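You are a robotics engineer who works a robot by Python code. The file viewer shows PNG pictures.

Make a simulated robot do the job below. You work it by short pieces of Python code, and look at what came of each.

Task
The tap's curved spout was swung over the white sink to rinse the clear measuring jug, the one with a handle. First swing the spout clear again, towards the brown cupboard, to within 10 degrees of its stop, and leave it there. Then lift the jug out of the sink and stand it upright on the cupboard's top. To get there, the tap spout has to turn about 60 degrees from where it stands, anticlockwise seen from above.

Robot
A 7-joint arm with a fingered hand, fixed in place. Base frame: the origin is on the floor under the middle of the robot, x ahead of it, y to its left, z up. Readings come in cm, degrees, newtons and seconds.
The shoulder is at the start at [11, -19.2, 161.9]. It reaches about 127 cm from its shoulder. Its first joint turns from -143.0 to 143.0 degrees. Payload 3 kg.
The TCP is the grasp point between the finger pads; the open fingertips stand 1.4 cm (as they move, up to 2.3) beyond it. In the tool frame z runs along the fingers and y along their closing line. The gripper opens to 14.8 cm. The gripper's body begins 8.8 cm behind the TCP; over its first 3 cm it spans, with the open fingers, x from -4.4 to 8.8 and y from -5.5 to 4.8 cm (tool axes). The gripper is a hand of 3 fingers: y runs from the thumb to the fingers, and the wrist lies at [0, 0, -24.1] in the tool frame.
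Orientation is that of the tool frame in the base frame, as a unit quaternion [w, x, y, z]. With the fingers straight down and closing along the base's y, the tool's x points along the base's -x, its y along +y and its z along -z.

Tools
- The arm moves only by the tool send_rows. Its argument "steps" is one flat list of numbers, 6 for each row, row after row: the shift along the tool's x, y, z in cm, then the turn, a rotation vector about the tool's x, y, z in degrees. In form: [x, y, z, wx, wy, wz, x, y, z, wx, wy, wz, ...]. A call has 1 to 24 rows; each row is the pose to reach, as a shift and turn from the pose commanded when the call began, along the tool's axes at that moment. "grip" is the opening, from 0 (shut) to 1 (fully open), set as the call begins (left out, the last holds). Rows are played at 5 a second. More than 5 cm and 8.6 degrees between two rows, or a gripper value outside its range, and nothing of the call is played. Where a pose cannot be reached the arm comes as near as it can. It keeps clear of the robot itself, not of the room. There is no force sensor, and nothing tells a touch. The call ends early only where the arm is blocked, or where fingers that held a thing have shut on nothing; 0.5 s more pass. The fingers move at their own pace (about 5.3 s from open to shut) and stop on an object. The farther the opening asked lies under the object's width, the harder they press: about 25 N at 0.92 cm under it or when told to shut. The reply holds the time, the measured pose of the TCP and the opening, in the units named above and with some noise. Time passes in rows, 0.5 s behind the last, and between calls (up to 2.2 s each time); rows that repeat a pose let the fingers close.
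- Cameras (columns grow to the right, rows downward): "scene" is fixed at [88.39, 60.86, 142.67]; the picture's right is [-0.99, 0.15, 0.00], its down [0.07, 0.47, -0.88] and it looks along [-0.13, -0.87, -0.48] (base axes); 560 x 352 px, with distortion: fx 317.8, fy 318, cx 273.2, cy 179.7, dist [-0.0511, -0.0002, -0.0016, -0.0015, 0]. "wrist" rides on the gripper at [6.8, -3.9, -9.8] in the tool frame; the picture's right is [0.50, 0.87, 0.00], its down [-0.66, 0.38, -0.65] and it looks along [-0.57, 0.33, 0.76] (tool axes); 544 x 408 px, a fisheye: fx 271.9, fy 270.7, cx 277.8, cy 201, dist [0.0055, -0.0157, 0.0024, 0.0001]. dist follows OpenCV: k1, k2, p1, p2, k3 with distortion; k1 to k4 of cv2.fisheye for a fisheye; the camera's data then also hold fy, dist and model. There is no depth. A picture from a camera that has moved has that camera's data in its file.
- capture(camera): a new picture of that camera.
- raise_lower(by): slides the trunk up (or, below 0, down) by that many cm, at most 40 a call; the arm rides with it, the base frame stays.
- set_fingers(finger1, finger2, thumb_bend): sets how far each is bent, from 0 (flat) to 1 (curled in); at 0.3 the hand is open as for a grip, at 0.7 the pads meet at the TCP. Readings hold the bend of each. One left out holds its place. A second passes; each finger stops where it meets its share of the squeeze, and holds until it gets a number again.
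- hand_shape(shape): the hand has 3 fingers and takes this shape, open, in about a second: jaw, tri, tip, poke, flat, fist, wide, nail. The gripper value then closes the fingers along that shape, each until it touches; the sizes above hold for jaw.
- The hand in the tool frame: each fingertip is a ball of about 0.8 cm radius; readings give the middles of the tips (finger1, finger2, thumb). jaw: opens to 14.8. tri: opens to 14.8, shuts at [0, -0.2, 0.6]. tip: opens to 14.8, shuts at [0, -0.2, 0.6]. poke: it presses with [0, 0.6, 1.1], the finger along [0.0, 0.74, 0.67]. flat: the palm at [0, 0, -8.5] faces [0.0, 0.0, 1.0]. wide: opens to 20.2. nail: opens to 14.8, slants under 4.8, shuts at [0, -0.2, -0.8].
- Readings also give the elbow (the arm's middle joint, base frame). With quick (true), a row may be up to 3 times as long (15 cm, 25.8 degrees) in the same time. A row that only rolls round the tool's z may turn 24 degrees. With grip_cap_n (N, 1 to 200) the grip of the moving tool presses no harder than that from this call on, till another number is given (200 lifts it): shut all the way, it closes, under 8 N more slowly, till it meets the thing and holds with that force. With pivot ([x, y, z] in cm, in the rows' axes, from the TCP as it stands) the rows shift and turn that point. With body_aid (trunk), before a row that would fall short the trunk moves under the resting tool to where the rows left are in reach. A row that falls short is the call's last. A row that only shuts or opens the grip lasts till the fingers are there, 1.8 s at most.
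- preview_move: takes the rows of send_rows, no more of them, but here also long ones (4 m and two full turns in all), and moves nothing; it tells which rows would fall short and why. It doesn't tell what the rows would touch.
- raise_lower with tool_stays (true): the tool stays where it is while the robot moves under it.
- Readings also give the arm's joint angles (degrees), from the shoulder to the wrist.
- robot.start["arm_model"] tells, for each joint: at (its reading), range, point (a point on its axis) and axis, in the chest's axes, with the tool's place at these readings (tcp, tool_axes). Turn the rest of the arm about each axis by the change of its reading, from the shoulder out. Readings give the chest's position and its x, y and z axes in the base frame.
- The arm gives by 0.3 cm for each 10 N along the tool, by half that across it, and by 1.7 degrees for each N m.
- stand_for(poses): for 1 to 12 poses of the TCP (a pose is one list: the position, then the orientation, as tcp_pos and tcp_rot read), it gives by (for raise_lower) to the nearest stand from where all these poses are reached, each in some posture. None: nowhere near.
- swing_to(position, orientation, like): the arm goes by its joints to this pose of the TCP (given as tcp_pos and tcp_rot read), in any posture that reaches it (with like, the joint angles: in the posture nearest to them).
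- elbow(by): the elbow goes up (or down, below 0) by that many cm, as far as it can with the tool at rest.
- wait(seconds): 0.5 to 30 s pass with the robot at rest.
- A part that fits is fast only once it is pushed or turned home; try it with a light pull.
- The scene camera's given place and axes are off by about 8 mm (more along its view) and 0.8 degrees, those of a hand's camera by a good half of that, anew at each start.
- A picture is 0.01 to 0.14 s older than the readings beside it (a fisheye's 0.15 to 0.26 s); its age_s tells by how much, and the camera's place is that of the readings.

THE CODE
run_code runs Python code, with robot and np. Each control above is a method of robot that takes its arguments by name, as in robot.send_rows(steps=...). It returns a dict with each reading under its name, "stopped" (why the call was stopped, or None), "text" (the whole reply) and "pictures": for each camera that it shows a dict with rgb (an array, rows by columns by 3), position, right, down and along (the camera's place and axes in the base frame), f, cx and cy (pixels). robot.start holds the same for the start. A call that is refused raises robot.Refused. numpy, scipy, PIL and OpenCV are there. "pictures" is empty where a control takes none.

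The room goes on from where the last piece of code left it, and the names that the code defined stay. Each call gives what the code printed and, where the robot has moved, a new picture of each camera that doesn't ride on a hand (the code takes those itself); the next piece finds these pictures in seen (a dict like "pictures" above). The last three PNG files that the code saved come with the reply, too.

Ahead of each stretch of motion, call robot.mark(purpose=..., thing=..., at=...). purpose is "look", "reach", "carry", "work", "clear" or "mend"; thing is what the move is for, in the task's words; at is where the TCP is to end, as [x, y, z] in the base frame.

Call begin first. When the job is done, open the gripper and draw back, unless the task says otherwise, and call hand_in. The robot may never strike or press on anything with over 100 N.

Request:
begin()

```text
The code runs in /workdir/runs/start0.
clock: 0.0
tcp_pos: [72.88, 19.87, 132.1]
tcp_rot: [0.0, -0.001, 1.0, 0.001]
finger_gap: 14.78
shape: jaw
bend: [0.3, 0.3, 0.3]
fingertips: [[7.07, 4.07, 0.59], [-7.02, 4.04, 0.62], [0.02, -8.2, 0.54]]
joint angles: [19.5, 35.8, -32.6, 5.5, 17.9, -39.4, -36.5]
elbow: [57.11, -0.87, 156.97]
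trunk travel left (down, up): [-73.6, 15.4]
chest position: [0.36, -0.12, 153.38]
chest axes: [[1.0, 0.0004, -0.0021], [-0.0004, 1.0, 0.0006], [0.0021, -0.0006, 1.0]]
at 0 s; pictures: scene
```

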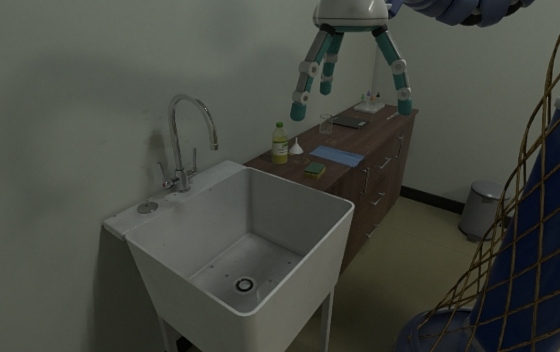

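```python
from PIL import Image
import cv2
print({k:v for k,v in robot.start.items() if k not in('pictures',)})
s=robot.capture(camera='scene'); w=robot.capture(camera='wrist')
print(s['text']); print(w['text'])
S0=s['pictures']['scene'];W0=w['pictures']['wrist']
print({k:v for k,v in S0.items() if k!='rgb'});print({k:v for k,v in W0.items() if k!='rgb'})
def save(p,name,sc=2,box=None,gain=1.0):
    a=p['rgb'] if isinstance(p,dict) else p
    a=np.clip(a.astype(float)*gain,0,255).astype(np.uint8)
    im=Image.fromarray(a)
    if box: im=im.crop(box)
    im=im.resize((int(im.width*sc),int(im.height*sc)),Image.BICUBIC); im.save(name)
save(S0,'s.png',3,gain=1.5);save(W0,'w.png',2.5)
```

```text
{'stopped': None, 'text': 'clock: 0.0\ntcp_pos: [72.88, 19.87, 132.1]\ntcp_rot: [0.0, -0.001, 1.0, 0.001]\nfinger_gap: 14.78\nshape: jaw\nbend: [0.3, 0.3, 0.3]\nfingertips: [[7.07, 4.07, 0.59], [-7.02, 4.04, 0.62], [0.02, -8.2, 0.54]]\njoint angles: [19.5, 35.8, -32.6, 5.5, 17.9, -39.4, -36.5]\nelbow: [57.11, -0.87, 156.97]\ntrunk travel left (down, up): [-73.6, 15.4]\nchest position: [0.36, -0.12, 153.38]\nchest axes: [[1.0, 0.0004, -0.0021], [-0.0004, 1.0, 0.0006], [0.0021, -0.0006, 1.0]]', 'clock': 0.0, 'tcp_pos': [72.88, 19.87, 132.1], 'tcp_rot': [0.0, -0.001, 1.0, 0.001], 'finger_gap': 14.78, 'shape': 'jaw', 'bend': [0.3, 0.3, 0.3], 'fingertips': [[7.07, 4.07, 0.59], [-7.02, 4.04, 0.62], [0.02, -8.2, 0.54]], 'joint angles': [19.5, 35.8, -32.6, 5.5, 17.9, -39.4, -36.5], 'elbow': [57.11, -0.87, 156.97], 'trunk travel left (down, up)': [-73.6, 15.4], 'chest position': [0.36, -0.12, 153.38], 'chest axes': [[1.0, 0.0004, -0.0021], [-0.0004, 1.0, 0.0006], [0.0021, -0.0006, 1.0]], 'arm_model': {'at': [19.51, 35.78, -32.64, 5.51, 17.87, -39.41, -36.51], 'range': [[-141.0, 141.0], [-24.0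, 37.0], [-36.0, 36.0], [-17.0, 37.0], [-164.0, 164.0], [-39.0, 39.0], [-172.0, 172.0]], 'point': [[10.67, -19.11, 8.54], [22.2, -23.19, -8.9], [36.81, -23.81, -4.51], [56.8, -0.72, 3.76], [60.96, 4.9, 7.53], [72.19, 20.02, 3.07], [72.2, 20.01, -2.93]], 'axis': [[0.0021, -0.0006, -1.0], [-1.0019, -2.8278, -0.0004], [0.5655, -0.2001, -1.9079], [2.7084, -2.7345, 1.0895], [0.5238, 0.7077, 0.4741], [2.4091, -1.7878, 0.007], [0.0025, -0.0005, -1.0]], 'slides': [False, False, False, False, False, False, False], 'tcp': [72.25, 20.0, -21.0], 'tool_axes': [[-1.0, 0.0012, -0.0025], [0.0012, 1.0, -0.0005], [0.0025, -0.0005, -1.0]]}}
taken
taken
{'position': array([ 88.39,  60.86, 142.67]), 'right': array([-0.9893,  0.1456,  0.    ]), 'down': array([ 0.0695,  0.4718, -0.8789]), 'along': array([-0.128 , -0.8696, -0.4769]), 'f': 317.8, 'cx': 273.2, 'cy': 179.7, 'fy': 318.0, 'dist': array([-0.0511, -0.0002, -0.0016, -0.0015,  0.    ]), 'model': 'radial', 'age_s': 0.086}
{'position': array([ 65.84,  15.84, 141.73]), 'right': array([-0.4982,  0.8671,  0.0013]), 'down': array([0.6573, 0.3768, 0.6526]), 'along': array([ 0.5655,  0.326 , -0.7576]), 'f': 271.9, 'cx': 277.8, 'cy': 201.0, 'fy': 270.7, 'dist': array([ 0.0055, -0.0157,  0.0024,  0.0001]), 'model': 'fisheye', 'age_s': 0.215}
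at 0 s; pictures: s.png, w.png
```

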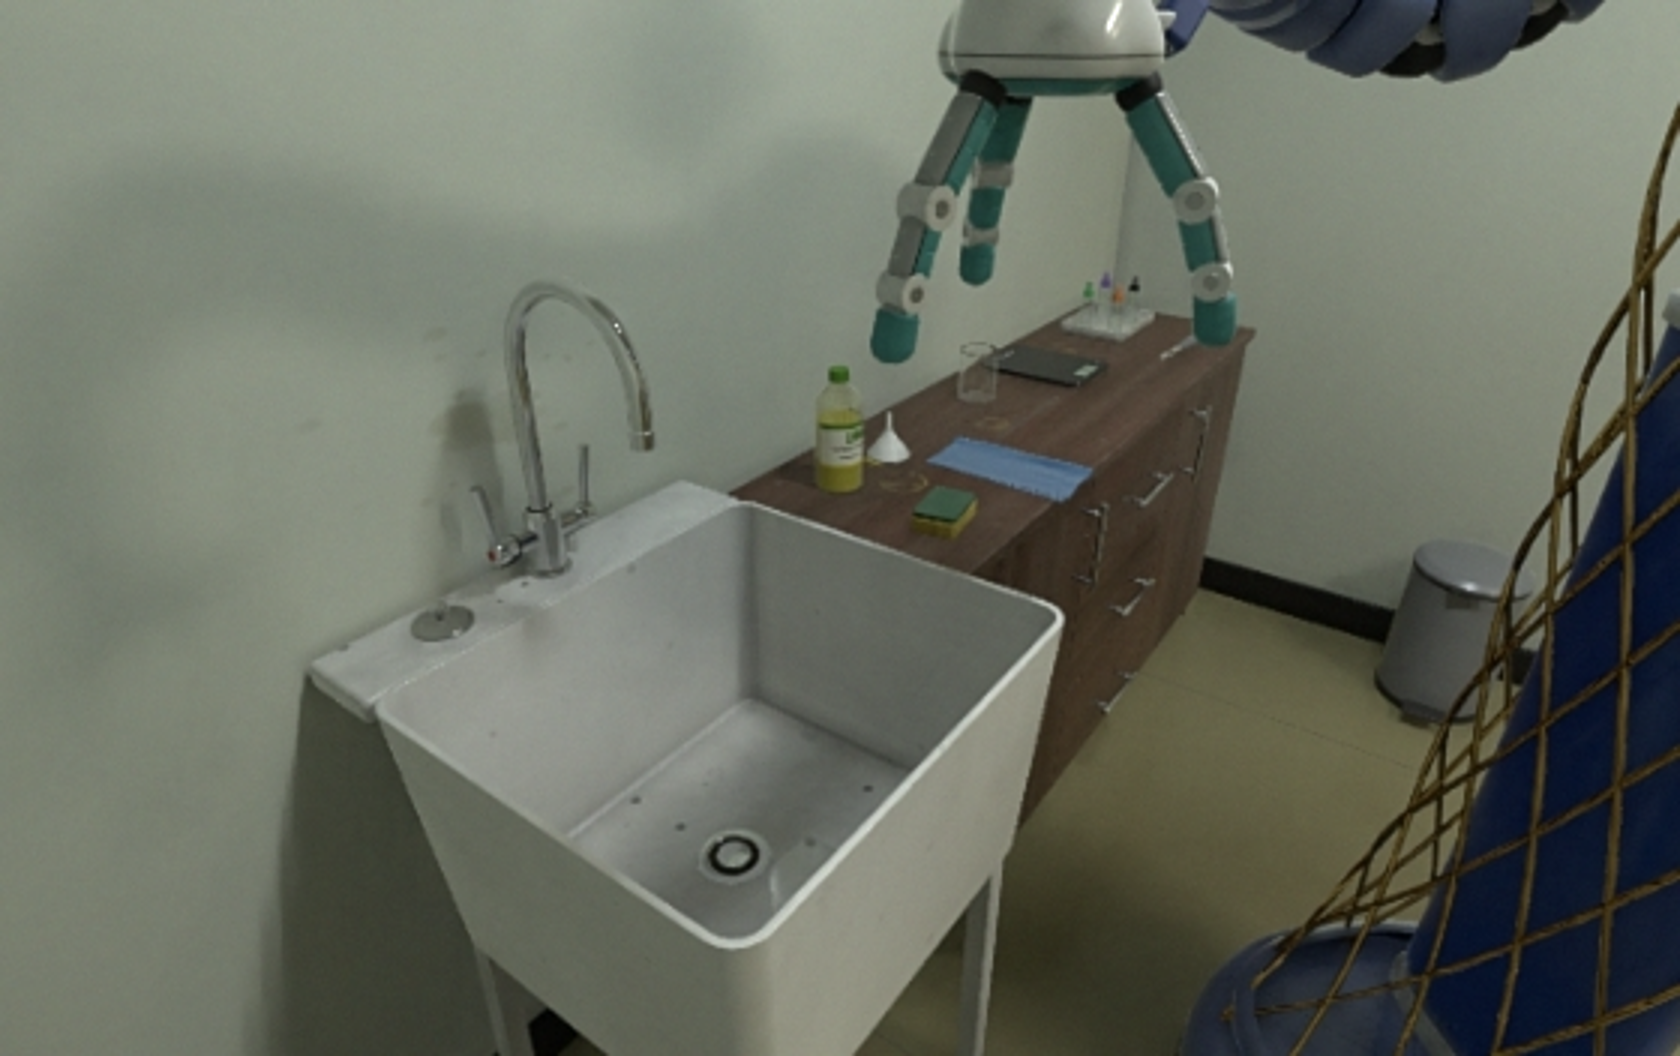

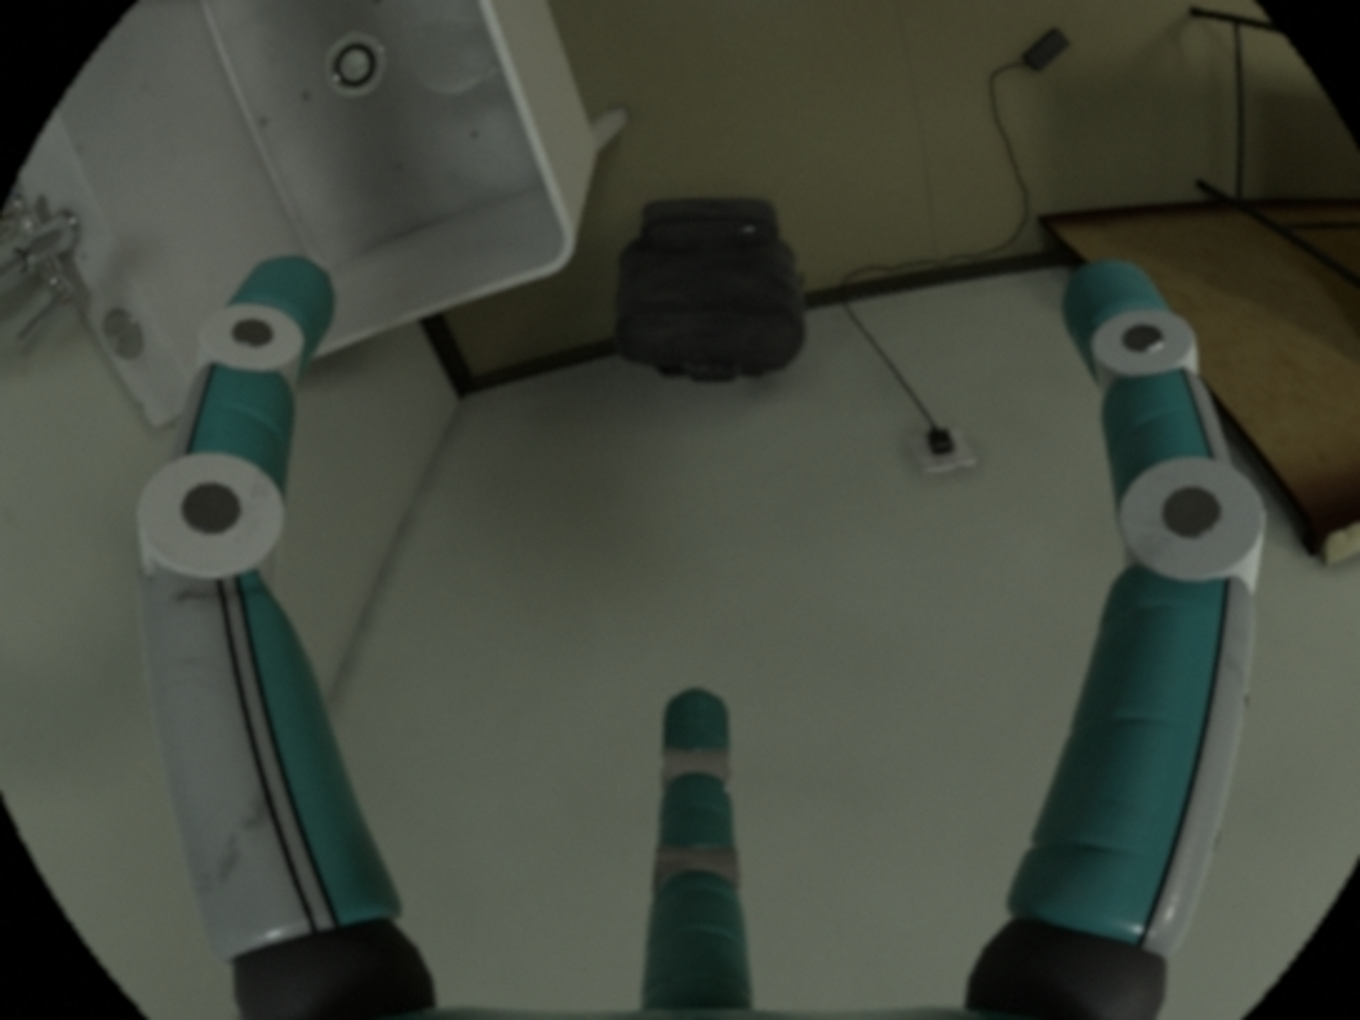

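```python
from scipy.spatial.transform import Rotation as Rot
from scipy.optimize import least_squares
def avg(cam,n=10):
    ps=[robot.capture(camera=cam)['pictures'][cam] for _ in range(n)]
    p=dict(ps[-1]); p['rgb']=np.mean([q['rgb'].astype(float) for q in ps],0)
    for k in('position','right','down','along'): p[k]=np.mean([q[k] for q in ps],0)
    return p
def KK(p): return np.array([[p['f'],0,p['cx']],[0,p['fy'],p['cy']],[0,0,1.]])
def RC(p):
    M=np.array([p['right'],p['down'],p['along']]).T
    u,_,v=np.linalg.svd(M); return u@v
def ray(p,u,v):
    pt=np.array([[[u,v]]],float)
    if p['model']=='fisheye':
        x=(u-p['cx'])/p['f'];y=(v-p['cy'])/p['fy'];td=np.hypot(x,y);t=td;k=p['dist']
        for _ in range(30): t=td/(1+k[0]*t**2+k[1]*t**4+k[2]*t**6+k[3]*t**8)
        d=np.array([np.sin(t)*x/td,np.sin(t)*y/td,np.cos(t)])
    else:
        n=cv2.undistortPoints(pt,KK(p),np.array(p['dist']))[0,0]; d=np.array([n[0],n[1],1])
    d=RC(p)@d; return d/np.linalg.norm(d)
def proj(p,X):
    X=np.atleast_2d(np.array(X,float)); c=(X-p['position'])@RC(p)
    if p['model']=='fisheye':
        r=np.hypot(c[:,0],c[:,1]);t=np.arctan2(r,c[:,2]);k=p['dist'];td=t*(1+k[0]*t**2+k[1]*t**4+k[2]*t**6+k[3]*t**8)
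        return np.c_[p['cx']+p['f']*td*c[:,0]/r,p['cy']+p['fy']*td*c[:,1]/r]
    return cv2.projectPoints(c,np.zeros(3),np.zeros(3),KK(p),np.array(p['dist']))[0][:,0]
def onz(p,u,v,z):
    d=ray(p,u,v); return p['position']+d*(z-p['position'][2])/d[2]
def tri(*obs):
    A=np.zeros((3,3));b=np.zeros(3)
    for p,u,v in obs:
        d=ray(p,u,v);M=np.eye(3)-np.outer(d,d);A+=M;b+=M@p['position']
    X=np.linalg.solve(A,b)
    return X.round(2),[round(float(np.linalg.norm(np.cross(X-p['position'],ray(p,u,v)))),2) for p,u,v in obs]
from PIL import ImageDraw
def zoom(p,name,box,sc=8,lo=None,hi=None,pts=None,step=10):
    a=p['rgb'][box[1]:box[3],box[0]:box[2]].astype(float)
    lo=np.percentile(a,0.3) if lo is None else lo; hi=np.percentile(a,99.8) if hi is None else hi
    a=np.clip((a-lo)/(hi-lo)*255,0,255).astype(np.float32)
    a=np.clip(cv2.resize(a,None,fx=sc,fy=sc,interpolation=cv2.INTER_CUBIC),0,255).astype(np.uint8)
    im=Image.fromarray(a);d=ImageDraw.Draw(im)
    for u in range((box[0]//step+1)*step,box[2],step):
        x=(u-box[0]+.5)*sc; d.line([x,0,x,8],fill=(255,255,0)); d.text((x+2,8),str(u),fill=(255,255,0))
        for v in range((box[1]//step+1)*step,box[3],step):
            y=(v-box[1]+.5)*sc; d.point([x,y],fill=(255,255,0))
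    for v in range((box[1]//step+1)*step,box[3],step):
        y=(v-box[1]+.5)*sc; d.line([0,y,8,y],fill=(255,255,0)); d.text((10,y-4),str(v),fill=(255,255,0))
    if pts is not None:
        for u,v in proj(p,pts):
            x=(u-box[0]+.5)*sc;y=(v-box[1]+.5)*sc; d.ellipse([x-1.5,y-1.5,x+1.5,y+1.5],fill=(255,0,0))
    im.save(name)
S0=avg('scene',16);W0=avg('wrist',16)
zoom(S0,'a.png',(130,80,250,220),8)
zoom(S0,'b.png',(200,230,320,330),10)
zoom(W0,'c.png',(0,0,250,180),6)
```

```text
at 0 s; pictures: a.png, b.png, c.png
```

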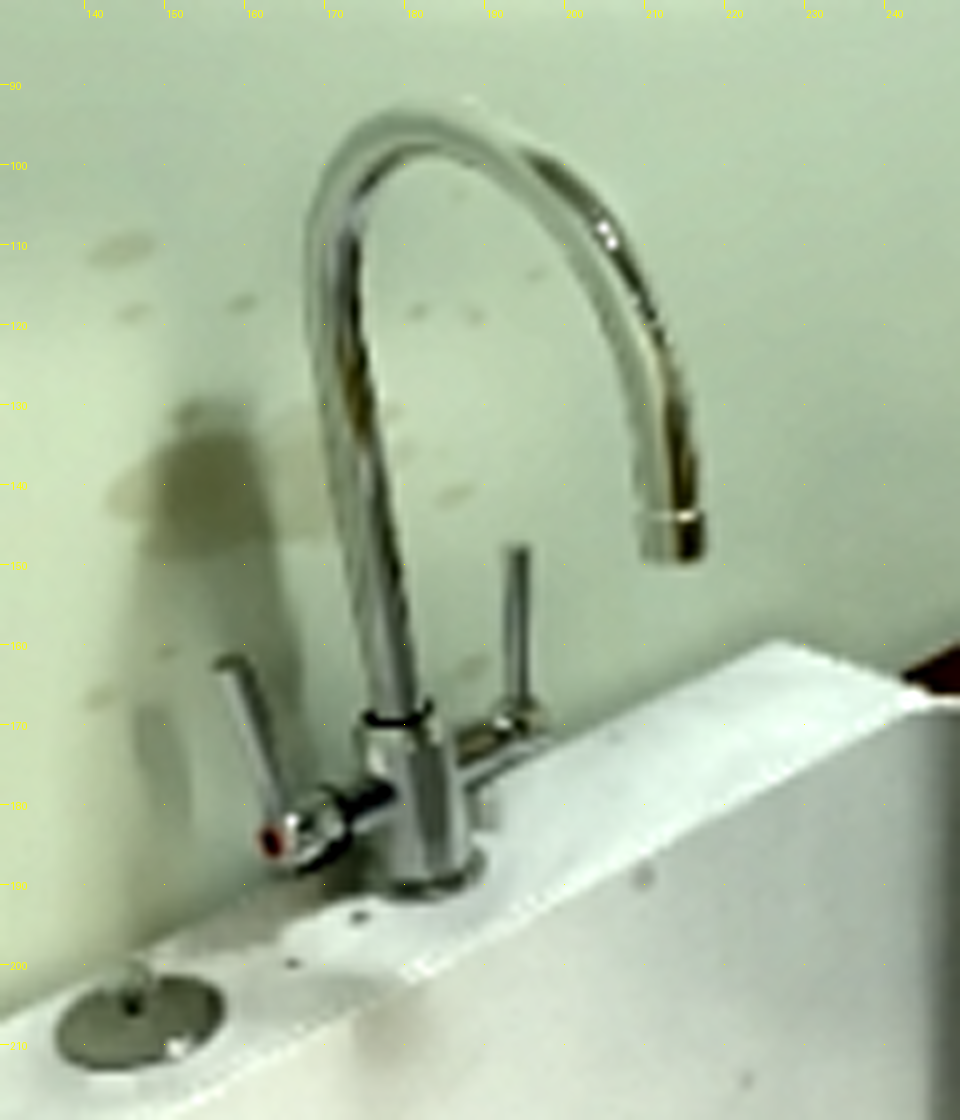

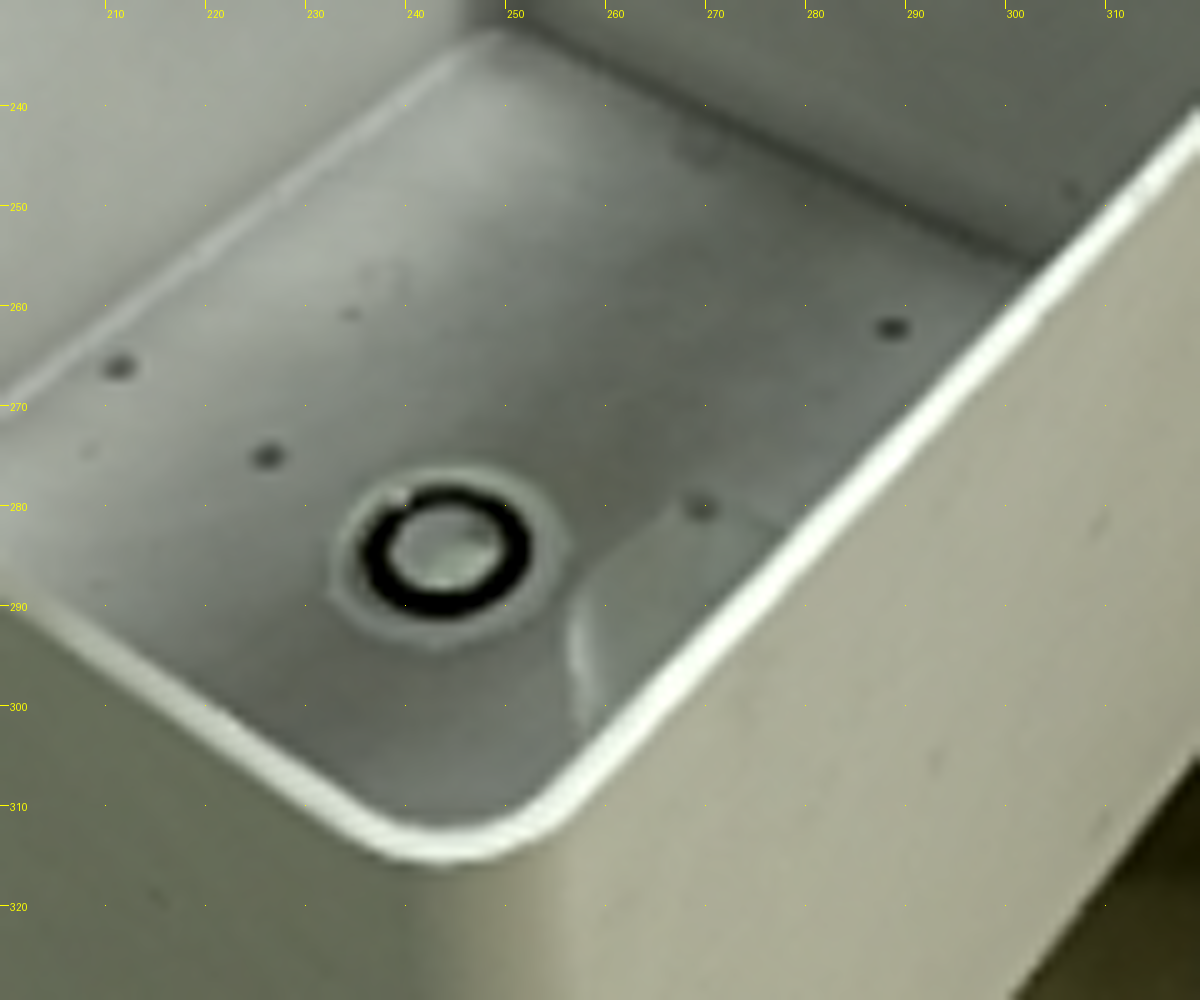

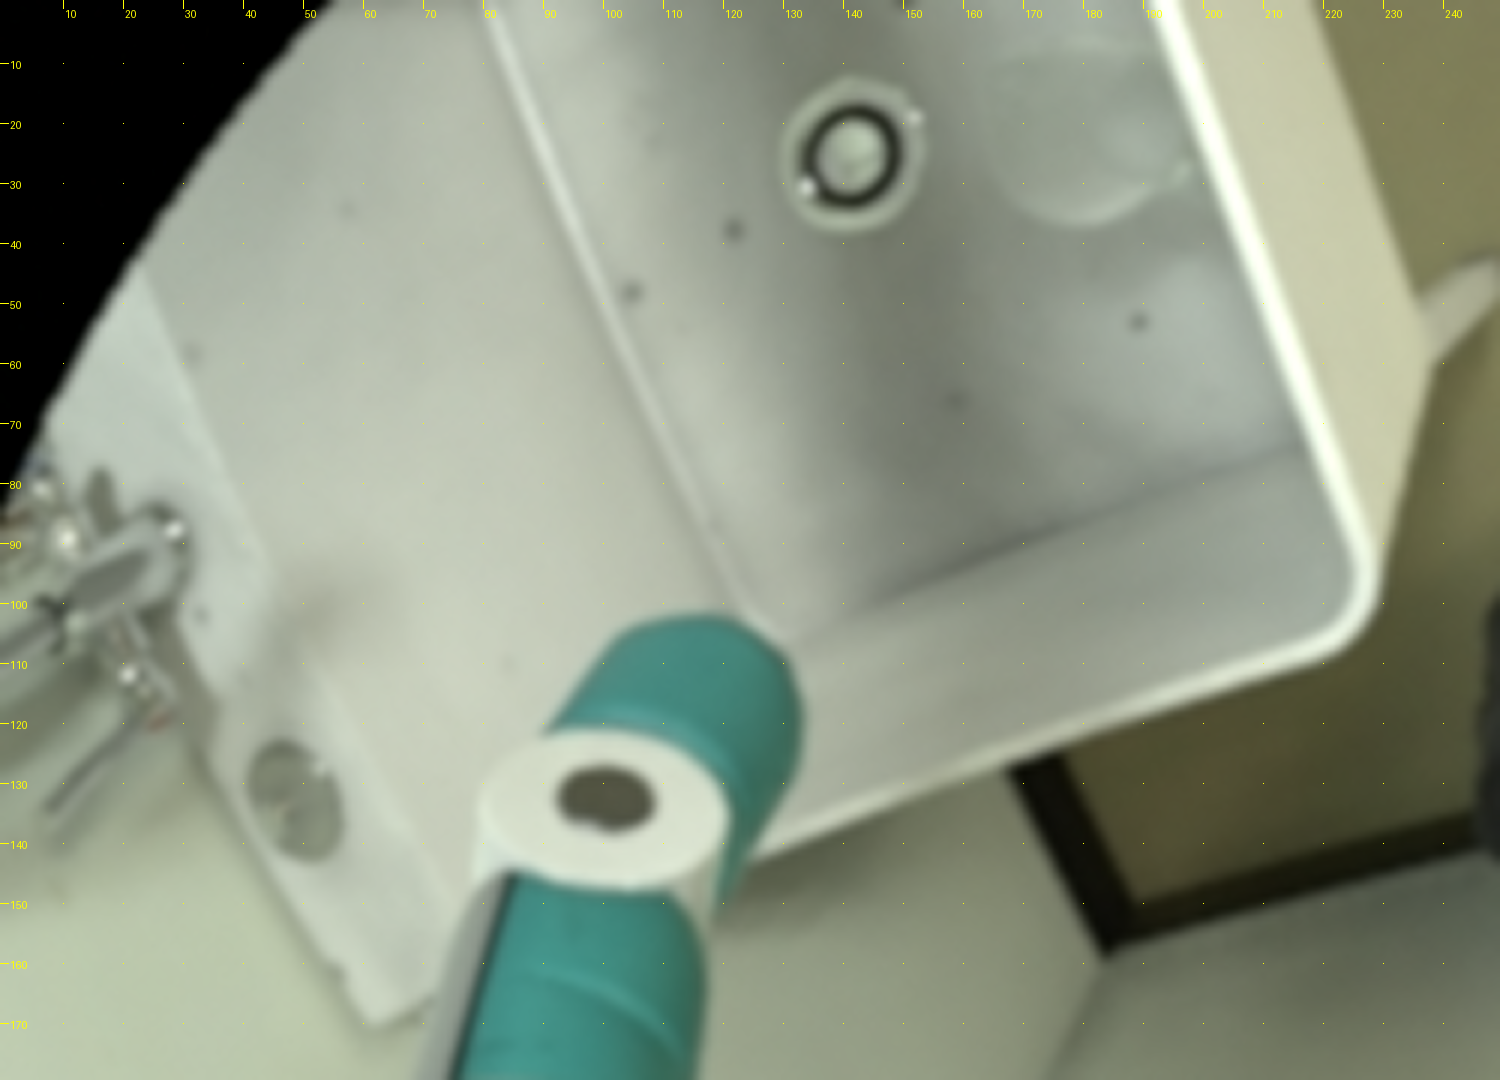

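```python
M={'drain':((244.2,284.6),(141.3,25.4)),'spot1':((226.3,275.1),(121.8,37.8)),'spot2':((211.4,266.2),(104.8,48.2)),
'plug':((147,207.2),(48.7,133)),'red':((163.4,184.6),(26,119.6)),'lever':((158,162.5),(7.8,134.5)),'tapbase':((183.2,187.6),(25.5,92)),'tapneck':((179.2,168.5),(8,103.5)),
'corner':((244,314),(224,104.5)),'backc':((103,222),(62,170.5))}
for k,(a,b) in M.items(): print(k,tri((S0,*a),(W0,*b)))
zoom(S0,'a.png',(90,140,370,330),5)
zoom(S0,'b.png',(230,80,430,220),7)
```

```text
drain (array([ 87.1 , -20.57,  56.74]), [0.37, 0.37])
spot1 (array([ 93.28, -26.04,  56.81]), [0.36, 0.36])
spot2 (array([ 98.81, -31.54,  56.77]), [0.39, 0.39])
plug (array([116.38, -29.16,  86.86]), [0.43, 0.43])
red (array([111.24, -34.76,  91.6 ]), [0.36, 0.36])
lever (array([111.59, -35.04,  99.42]), [0.17, 0.17])
tapbase (array([105.87, -39.34,  87.48]), [0.44, 0.44])
tapneck (array([106.19, -39.73,  94.7 ]), [0.32, 0.32])
corner (array([88.32, 16.15, 87.15]), [0.45, 0.45])
backc (array([128.71, -23.84,  86.23]), [0.62, 0.62])
at 0 s; pictures: a.png, b.png
```

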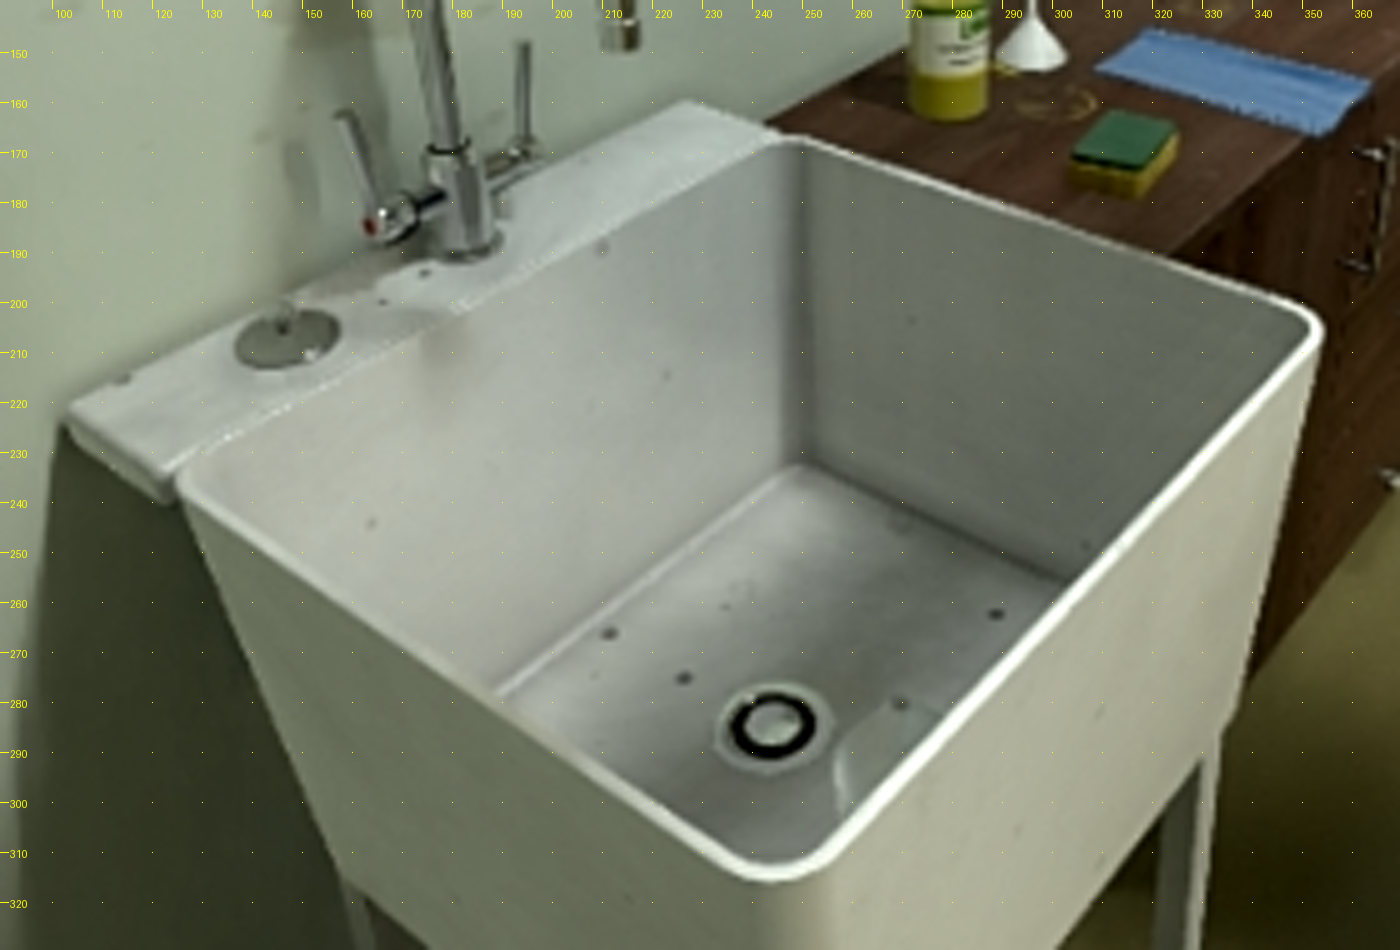

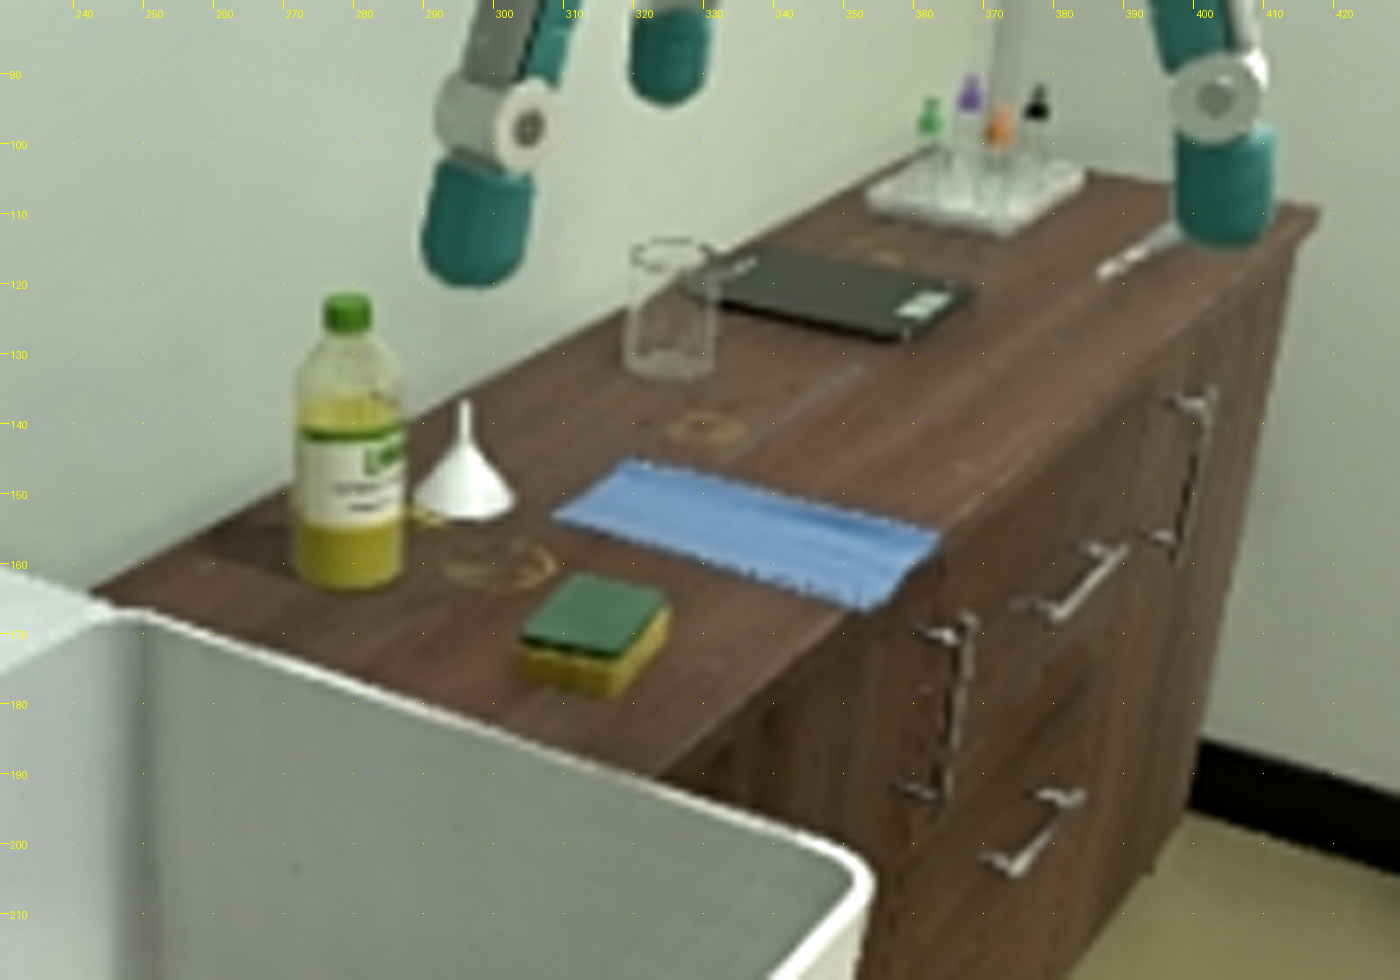

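```python
np.set_printoptions(precision=2,suppress=True,linewidth=150)
for k,uv in {'backL':(103,221.5),'backR':(227,159.5),'rimBL':(126,236),'rimBR':(248,167),'rimFR':(353,205),'rimFL':(244,314),'f1':(262,303),'f2':(340,220),'l1':(140,246.5),'l2':(225,305),'r1':(262,170.5),'r2':(340,197.5)}.items(): print(k,onz(S0,*uv,87))
# spout centreline
sp=[(179,165),(176.3,150),(174.5,140),(172.8,130),(171.3,120),(171,110),(174,101.5),(178,97.3),(184,95.7),(190,97.2),(197,101.7),(203,109),(208,119),(211.5,130),(212.8,140),(213.5,148.5)]
ax=np.array([106,-39.5])
for ang in (115,125,130,135,140,150):
    n=np.array([-np.sin(np.radians(ang)),np.cos(np.radians(ang)),0]);e=np.array([np.cos(np.radians(ang)),np.sin(np.radians(ang)),0])
    o=[]
    for uv in sp:
        d=ray(S0,*uv);t=(np.r_[ax,0]-S0['position'])@n/(d@n);X=S0['position']+t*d;o.append([(X-np.r_[ax,0])@e,X[2]])
    print(ang);print(np.array(o).T.round(1))
for f in robot.start['fingertips']:
    X=np.array(robot.start['tcp_pos'])+np.array(f)*[-1,1,-1];print(X,proj(S0,X),proj(W0,X))
```

```text
backL [127.59 -22.04  87.  ]
backR [ 89.91 -60.87  87.  ]
rimBL [118.91 -13.96  87.  ]
rimBR [ 81.8  -52.54  87.  ]
rimFR [ 50.54 -20.02  87.  ]
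rimFL [87.95 16.36 87.  ]
f1 [83.93 14.07 87.  ]
f2 [ 57.38 -12.76  87.  ]
l1 [114.02  -8.81  87.  ]
l2 [91.82 13.48 87.  ]
r1 [ 76.66 -48.68  87.  ]
r2 [ 53.19 -25.06  87.  ]
115
[[  0.4  -0.   -0.3  -0.5  -0.5   0.9   5.5  10.   15.5  20.2  24.9  28.4  30.9  32.4  32.6  32.6]
 [ 96.  101.3 104.8 108.1 111.5 115.  118.7 120.8 122.4 122.9 122.8 121.9 120.1 117.9 115.5 113.3]]
125
[[  0.3  -0.   -0.2  -0.3  -0.3   0.6   3.4   6.4  10.1  13.5  17.   19.7  21.7  22.9  23.   23. ]
 [ 95.9 101.3 104.8 108.2 111.5 114.9 118.1 119.9 121.  121.2 120.6 119.2 116.9 114.2 111.4 108.9]]
130
[[  0.2  -0.   -0.2  -0.3  -0.2   0.5   2.9   5.5   8.7  11.6  14.8  17.2  19.   20.1  20.3  20.2]
 [ 95.9 101.3 104.8 108.2 111.6 114.9 118.  119.7 120.6 120.7 119.9 118.4 115.9 113.  110.1 107.5]]
135
[[  0.2  -0.   -0.2  -0.2  -0.2   0.4   2.6   4.8   7.7  10.3  13.2  15.4  17.1  18.1  18.2  18.2]
 [ 95.9 101.3 104.8 108.2 111.6 114.9 117.9 119.5 120.4 120.3 119.4 117.7 115.1 112.1 109.1 106.4]]
140
[[  0.2  -0.   -0.1  -0.2  -0.2   0.4   2.3   4.3   7.    9.4  12.   14.   15.6  16.5  16.7  16.6]
 [ 95.9 101.3 104.8 108.2 111.6 114.9 117.8 119.3 120.1 120.  119.  117.2 114.5 111.3 108.3 105.5]]
150
[[  0.1  -0.   -0.1  -0.2  -0.2   0.3   1.9   3.7   5.9   8.   10.3  12.1  13.5  14.4  14.5  14.5]
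 [ 95.9 101.3 104.9 108.3 111.6 114.9 117.7 119.1 119.8 119.5 118.4 116.4 113.5 110.1 106.9 104.1]]
[ 65.81  23.94 131.51] [[405.16 108.07]] [[435.14 119.87]]
[ 79.9   23.91 131.48] [[298.01 112.29]] [[277.51 281.12]]
[ 72.86  11.67 131.56] [[324.94  87.88]] [[118.   120.75]]
at 0 s; pictures: none, as the robot has not moved
```

```python
def az(a): return np.array([np.cos(np.radians(a)),np.sin(np.radians(a)),0.])
O=np.array([106,-39.5,0]); eo=az(135.5); ec=az(225.5)
def SF(X): X=np.array(X); return np.array([(X-O)@eo,(X-O)@ec,X[2]])
def BF(o,c,z): return O+o*eo+c*ec+np.array([0,0,z])
def onplane(p,u,v,P,n): d=ray(p,u,v); return p['position']+d*((P-p['position'])@n)/(d@n)
for k,uv in {'backL':(103,221.5),'backR':(227,159.5),'rimBL':(126,236),'rimBR':(248,167),'rimFR':(353,205),'f1':(262,303),'f2':(340,220),'l1':(140,246.5),'l2':(225,305),'r1':(262,170.5),'r2':(340,197.5)}.items(): print(k,SF(onz(S0,*uv,87)))
print('wallcorner',SF(onz(W0,188,150.5,0)))
for o in (-4,-3,-2):
  print(o,[SF(onplane(S0,*uv,BF(o,0,0),eo)) for uv in [(242.5,164),(300,133.5),(360,101.5)]])
for z in (76,80,84):
  print(z,{k:SF(onz(S0,*uv,z))[:2] for k,uv in {'back1':(242.5,164),'back2':(360,101.5),'fr1':(322,190.5),'fr2':(418,109.5),'bottle':(279,160.5),'funnel':(296,150.5),'sponge':(314,173),'clothA':(308.5,153),'clothB':(353,167),'clothC':(363.5,156.5),'beaker':(325,131.5)}.items()})
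def spout(ax,a,R,zc,zt,n=40):
    t=np.linspace(0,np.pi,n); r=np.r_[np.zeros(20),R-R*np.cos(t),np.full(10,2*R)]; z=np.r_[np.linspace(95,zc,20),zc+R*np.sin(t),np.linspace(zc,zt,10)]
    return np.r_[ax[:2],0]+r[:,None]*az(a)+z[:,None]*np.array([0,0,1])
def dpoly(q,P):
    A=P[:-1];B=P[1:];d=B-A;t=np.clip(((q-A)*d).sum(1)/((d*d).sum(1)+1e-9),0,1);return np.min(np.linalg.norm(A+t[:,None]*d-q,axis=1))
def f(x):
    P=proj(S0,spout([x[0],-39.5],*x[1:]));return np.r_[[dpoly(np.array(q),P) for q in sp],P[-1]-sp[-1]]
r=least_squares(f,[106,135,9,111.5,106.4]);print(r.x,r.fun)
for z in (66,69,72): print(z,[SF(onz(W0,*uv,z))[:2] for uv in [(164,20),(179,37),(181,7),(196,27)]],[SF(onz(S0,*uv,z))[:2] for uv in [(256,292),(262,283.5),(268,279),(278,282)]])
```

```text
backL [ -3.16 -27.58  87.  ]
backR [-3.5  26.52 87.  ]
rimBL [  8.7  -27.27  87.  ]
rimBR [ 8.12 26.26 87.  ]
rimFR [53.21 24.98 87.  ]
f1 [ 53.3  -22.74  87.  ]
f2 [53.42 15.01 87.  ]
l1 [ 15.79 -27.51  87.  ]
l2 [ 47.24 -27.85  87.  ]
r1 [14.49 27.11 87.  ]
r2 [47.79 26.71 87.  ]
wallcorner [ -7.56 -74.11   0.  ]
-4 [array([-4.  , 36.48, 80.92]), array([-4.  , 85.19, 80.87]), array([ -4.  , 170.85,  80.98])]
-3 [array([-3.  , 35.38, 81.63]), array([-3.  , 83.52, 81.58]), array([ -3.  , 168.2 ,  81.69])]
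-2 [array([-2.  , 34.28, 82.34]), array([-2.  , 81.86, 82.29]), array([ -2.  , 165.56,  82.4 ])]
76 {'back1': array([-10.92,  44.11]), 'back2': array([-11.01, 189.41]), 'fr1': array([32.35, 44.35]), 'fr2': array([ 33.6 , 194.81]), 'bottle': array([ 1.04, 57.79]), 'funnel': array([ 1.11, 73.31]), 'sponge': array([21.77, 56.22]), 'clothA': array([ 8.14, 74.39]), 'clothB': array([33.74, 72.67]), 'clothC': array([33.13, 87.26]), 'beaker': array([ -0.36, 108.66])}
80 {'back1': array([-5.3 , 37.91]), 'back2': array([ -5.37, 174.49]), 'fr1': array([35.38, 38.14]), 'fr2': array([ 36.56, 179.57]), 'bottle': array([ 5.95, 50.77]), 'funnel': array([ 6.02, 65.36]), 'sponge': array([25.44, 49.29]), 'clothA': array([12.62, 66.38]), 'clothB': array([36.69, 64.76]), 'clothC': array([36.12, 78.47]), 'beaker': array([ 4.64, 98.59])}
84 {'back1': array([ 0.33, 31.71]), 'back2': array([  0.26, 159.57]), 'fr1': array([38.41, 31.92]), 'fr2': array([ 39.52, 164.33]), 'bottle': array([10.86, 43.74]), 'funnel': array([10.92, 57.41]), 'sponge': array([29.11, 42.37]), 'clothA': array([17.11, 58.36]), 'clothB': array([39.64, 56.84]), 'clothC': array([39.1 , 69.68]), 'beaker': array([ 9.64, 88.51])}
[106.09 133.43   9.44 111.16 106.79] [ 0.6   0.24  0.    0.16  0.16  0.41  0.12  0.02  0.12  0.14  0.16  0.03  0.25  0.    0.14  0.03 -0.03  0.  ]
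66 [array([37.78, -3.27]), array([39.99, -9.85]), array([43.63, -1.85]), array([45.52, -9.08])] [array([38.06, -6.75]), array([37.42, -2.93]), array([37.81, -0.27]), array([41.16,  0.58])]
69 [array([38.96, -3.59]), array([41.08, -9.91]), array([44.58, -2.23]), array([46.39, -9.16])] [array([39.81, -8.8 ]), array([39.2 , -5.13]), array([39.57, -2.58]), array([42.79, -1.77])]
72 [array([40.13, -3.91]), array([42.17, -9.97]), array([45.52, -2.6 ]), array([47.26, -9.25])] [array([ 41.57, -10.86]), array([40.98, -7.33]), array([41.34, -4.89]), array([44.42, -4.11])]
at 0 s; pictures: none, as the robot has not moved
```

```python
from scipy.spatial.transform import Slerp
from scipy.interpolate import CubicSpline
def q2R(q): return Rot.from_quat([q[1],q[2],q[3],q[0]])
def R2q(R): x=R.as_quat(); return [x[3],x[0],x[1],x[2]]
def down(yaz):
    y=az(yaz);z=np.array([0,0,-1.]);return Rot.from_matrix(np.array([np.cross(y,z),y,z]).T)
cmd={'p':np.array(robot.start['tcp_pos']),'R':q2R(robot.start['tcp_rot'])}
def rows_of(poses):
    o=[]
    for p,R in poses: o+=list(cmd['R'].inv().apply(p-cmd['p']))+list(np.degrees((cmd['R'].inv()*R).as_rotvec()))
    return [float(v) for v in o]
def path(wps,v=4.0,w=7.0,rnd=5.0,start=None):
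    wps=[start or (cmd['p'],cmd['R'])]+list(wps)
    P=np.array([p for p,_ in wps],float);Rs=Rot.concatenate([R for _,R in wps])
    L=[max(np.linalg.norm(P[i+1]-P[i])/v,np.degrees((Rs[i].inv()*Rs[i+1]).magnitude())/w,1e-3) for i in range(len(P)-1)]
    T=np.r_[0,np.cumsum(L)];sl=Slerp(T,Rs)
    n=int(np.ceil(T[-1]+1.4));sp=np.ones(n)
    if n>=4: sp[[0,-1]]=.5;sp[[1,-2]]=.85
    ts=np.clip(np.cumsum(sp)/sp.sum()*T[-1],0,T[-1]);out=[]
    for t in ts:
        h=min(rnd/v,t,T[-1]-t);tt=np.clip(np.linspace(t-h,t+h,21),0,T[-1])
        out.append((np.array([np.interp(tt,T,P[:,k]).mean() for k in range(3)]),sl(tt).mean()))
    return out
def go(poses,**k):
    global last
    last=robot.send_rows(steps=rows_of(poses),**k)
    print(last['text'])
    if last['stopped'] or np.linalg.norm(np.array(last['tcp_pos'])-poses[-1][0])>1.0:
        print('!!! stopped/short',last['stopped']); cmd['p']=np.array(last['tcp_pos']);cmd['R']=q2R(last['tcp_rot'])
    else: cmd['p'],cmd['R']=np.array(poses[-1][0]),poses[-1][1]
    print('err',np.array(last['tcp_pos'])-poses[-1][0],np.degrees((q2R(last['tcp_rot'])*poses[-1][1].inv()).as_rotvec()))
    return last
def pv(poses): print(robot.preview_move(steps=rows_of(poses))['text'])
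SP=dict(ax=np.array([106.05,-39.5,0]),R=9.4,zc=111.2)
def spose(a,back=0,tilt=30,yoff=0.6):
    t=np.radians(tilt);R=down(a-90)*Rot.from_euler('y',-tilt,degrees=True)
    P=SP['ax']+az(a)*SP['R']*(1+np.sin(t))+np.array([0,0,SP['zc']+SP['R']*np.cos(t)])
    return P+R.apply([0,yoff,-back]),R
print(spose(134)[0],spose(134)[1].as_matrix())
pp=path([spose(134,9)]);print(len(pp));pv(pp)
pv([spose(134,9),spose(134),spose(154),spose(174),spose(194),spose(204),spose(204,8)])
J=np.array([79.5,-5.8,64])
for y in (135,15,255): print(robot.stand_for(poses=[list(J)+R2q(down(y)),list(J+[0,0,38])+R2q(down(y))])['text'])
```

```text
[ 96.69 -28.94 119.34] [[-0.6   0.72  0.35]
 [ 0.62  0.69 -0.36]
 [-0.5   0.   -0.87]]
14
would fall short: row 3, 4, 5, 6, 7, 8, 9, 10, 11, 12, 13, 14 (row 3: joint 3, 6 at its end (1 is at the shoulder); short by 1.7 cm and 2.0 degrees; another posture of the arm reaches the last pose; with body_aid the robot looks for a place from which the rows are in reach)
fingertips at the last pose, as now bent (base frame): [[92.1, -18.7, 123.2], [100.6, -27.5, 130.3], [87.5, -31.6, 126.7]]
would fall short: row 1, 2, 3, 4, 5, 6, 7 (row 1: joint 3, 6 at its end (1 is at the shoulder); short by 42.8 cm and 47.0 degrees; another posture of the arm reaches the last pose; with body_aid the robot looks for a place from which the rows are in reach)
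fingertips at the last pose, as now bent (base frame): [[81.8, -44.9, 122.3], [93.1, -40.0, 129.4], [92.4, -53.7, 125.9]]
by: None
by: None
by: None
at 0 s; pictures: scene
```

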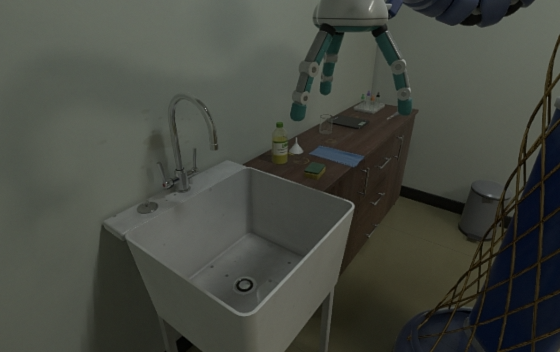

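```python
AM=robot.start['arm_model'];q0=np.array(AM['at']);RG=np.array(AM['range']);PT=np.array(AM['point']);AX=np.array(AM['axis'])
CH=np.array(robot.start['chest position']);CA=np.array(robot.start['chest axes']).T
def rv(v):
    return cv2.Rodrigues(np.array(v,float))[0]
def fk(q,dz=0,pts=False):
    R=np.eye(3);t=np.zeros(3);ps=[]
    for i in range(7):
        ps.append(R@PT[i]+t)
        Ri=rv(AX[i]*np.radians(q[i]-q0[i])); t=t+R@(PT[i]-Ri@PT[i]); R=R@Ri
    p=R@np.array(AM['tcp'])+t;Rt=R@np.array(AM['tool_axes']).T
    c=CH+[0,0,dz]
    if pts: return np.array([CA@x+c for x in ps+[p]])
    return CA@p+c,CA@Rt
print(fk(q0,pts=True)); print(fk(np.zeros(7),pts=True),fk(np.zeros(7)))
def sf(*ps): return robot.stand_for(poses=[[float(v) for v in list(p)+R2q(R)] for p,R in ps])['by']
for z in (60,64,68,72,80,90,100,110): print(z,[sf((np.array([79.5,-5.8,z]),down(y))) for y in (135,15,255)])
print(sf(spose(134,9),spose(134),spose(164),spose(200)))
```

```text
[[ 11.06 -19.23 161.89]
 [ 22.55 -23.3  144.42]
 [ 37.17 -23.91 148.78]
 [ 57.17  -0.82 157.02]
 [ 61.33   4.8  160.78]
 [ 72.55  19.93 156.31]
 [ 72.55  19.92 150.31]
 [ 72.56  19.92 132.24]]
[[ 11.06 -19.23 161.89]
 [ 23.25 -19.22 144.42]
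 [ 23.24 -14.93 129.77]
 [ 27.78 -14.93  98.45]
 [ 27.78 -14.93  90.51]
 [ 14.91 -14.93  76.05]
 [ 14.9  -14.93  70.05]
 [ 14.89 -14.94  51.98]] (array([ 14.89, -14.94,  51.98]), array([[-0.,  1., -0.],
       [ 1.,  0.,  0.],
       [ 0., -0., -1.]]))
60 [-40.0, -40.0, -40.0]
64 [-30.0, -30.0, -30.0]
68 [-30.0, -30.0, -30.0]
72 [-30.0, -30.0, -30.0]
80 [-20.0, -20.0, -20.0]
90 [-10.0, -10.0, -10.0]
100 [0.0, 0.0, 0.0]
110 [10.0, 10.0, 10.0]
0.0
at 0 s; pictures: scene
```

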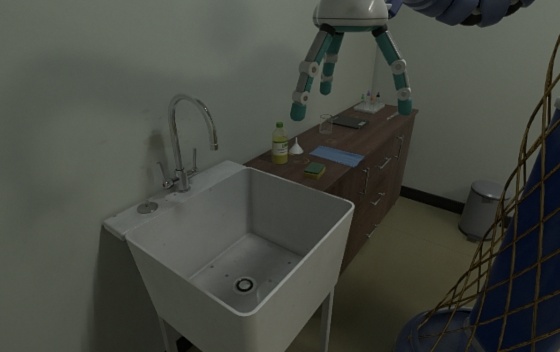

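```python
D=7.95
def rx(a): c,s=np.cos(a),np.sin(a);return np.array([[1,0,0],[0,c,-s],[0,s,c]])
def ry(a): c,s=np.cos(a),np.sin(a);return np.array([[c,0,s],[0,1,0],[-s,0,c]])
def rz(a): c,s=np.cos(a),np.sin(a);return np.array([[c,-s,0],[s,c,0],[0,0,1]])
# axes at zero
R=np.eye(3);A0=[]
for i in range(7):
    A0.append(CA@R@AX[i]); R=R@rv(AX[i]*np.radians(-q0[i]))
A0=np.array(A0);print(A0);U=np.round(A0/np.linalg.norm(A0,axis=1)[:,None]);RT0=np.round(fk(np.zeros(7))[1])
def hr(i,a):
    k=np.argmax(abs(U[i]));return (rx,ry,rz)[k](np.radians(a)*U[i][k])
def FK(q,dz=0,pts=False):
    p=np.array([11.06,-19.23,153.38+dz]);R=hr(0,q[0]);ps=[p]
    for i,Ls in ((1,[D]*3),(2,[D]*2),(3,[D]*4),(4,[6.76]),(5,[D,D,6.0]),(6,[18.08])):
        H=hr(i,q[i])
        for L in Ls: R=R@H;p=p-R[:,2]*L;ps.append(p)
    return np.array(ps) if pts else (p,R@RT0)
print(FK(q0))
MID=RG.mean(1);HW=(RG[:,1]-RG[:,0])/2
def IK(p,R,dz,qi,wm=0.02,wq=0.0):
    Rm=R.as_matrix()
    def f(q):
        a,B=FK(q,dz);return np.r_[a-p,30*cv2.Rodrigues(B@Rm.T)[0][:,0],wm*((q-MID)/HW)**3,wq*(q-qi)*np.array([1,3,2,4,1,3,.5])]
    r=least_squares(f,np.clip(qi,RG[:,0]+.01,RG[:,1]-.01),bounds=(RG[:,0],RG[:,1]),max_nfev=80)
    return r.x,np.linalg.norm(r.fun[:6])
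rng=np.random.default_rng(0)
def sols(p,R,dz,n=12):
    o=[]
    for _ in range(n):
        q,e=IK(p,R,dz,MID+HW*rng.uniform(-.8,.8,7),wm=0.2)
        if e<0.2 and all(np.abs(q-x).max()>8 for x in o): o.append(q)
    return o
for nm,ps,dz in (('pre',spose(134,9),0),('end',spose(196),0),('jug',(J,down(135)),-30),('jugup',(J+[0,0,36],down(135)),-30)):
    print(nm)
    for q in sols(*ps,dz): print(q,FK(q,dz,True)[[4,8,10]].ravel())
```

```text
[[ 0.  0. -1.]
 [ 0. -3.  0.]
 [-2. -0.  0.]
 [ 0. -4.  0.]
 [-0. -0. -1.]
 [ 0. -3.  0.]
 [-0.  0. -1.]]
(array([ 72.54,  19.88, 132.23]), array([[-1.,  0.,  0.],
       [ 0.,  1.,  0.],
       [-0.,  0., -1.]]))
pre
[ 20.86  22.29 -23.56  16.73 -50.66 -38.45 -55.05] [ 33.32 -24.31 134.37  61.08 -13.49 138.83  70.92 -12.73 149.74]
[ 21.01  22.29 -23.67  16.7  129.28  38.44 125.01] [ 33.31 -24.36 134.38  61.07 -13.52 138.85  70.92 -12.74 149.75]
[-41.91  23.16  29.21  14.11   0.69 -36.67 -54.49] [ 30.63  -6.87 135.36  60.18 -13.03 140.47  70.97 -12.65 150.45]
end
[  -3.83   19.86   24.48   16.18 -132.25   34.7    61.52] [ 32.11 -21.12 132.09  55.35 -40.4  133.64  65.94 -44.44 143.01]
[  -0.11   19.76   21.87   17.02   45.77  -35.17 -117.27] [ 31.99 -22.15 131.94  55.51 -40.86 133.07  65.9  -44.64 142.78]
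jug
[ -45.92   13.64   27.83   14.14 -138.95   36.05   62.31] [ 24.39 -10.8   97.27  54.47 -13.6   92.36  67.81  -9.45  96.95]
[ -41.84   13.66   25.5    15.28   38.68  -36.73 -116.72] [ 24.85 -11.47  97.18  54.64 -14.01  91.64  67.75  -9.68  96.71]
[  21.     13.65  -26.3    14.91  -39.53  -36.5  -130.79] [ 26.71 -21.46  97.2   53.37  -7.72  91.88  67.2   -6.7   96.79]
[-47.57  34.75  28.96 -12.41 164.    16.39  46.09] [ 31.73  -2.32 117.73  61.83  -6.13 112.01  72.96  -5.92 102.39]
jugup
at 0 s; pictures: none, as the robot has not moved
```

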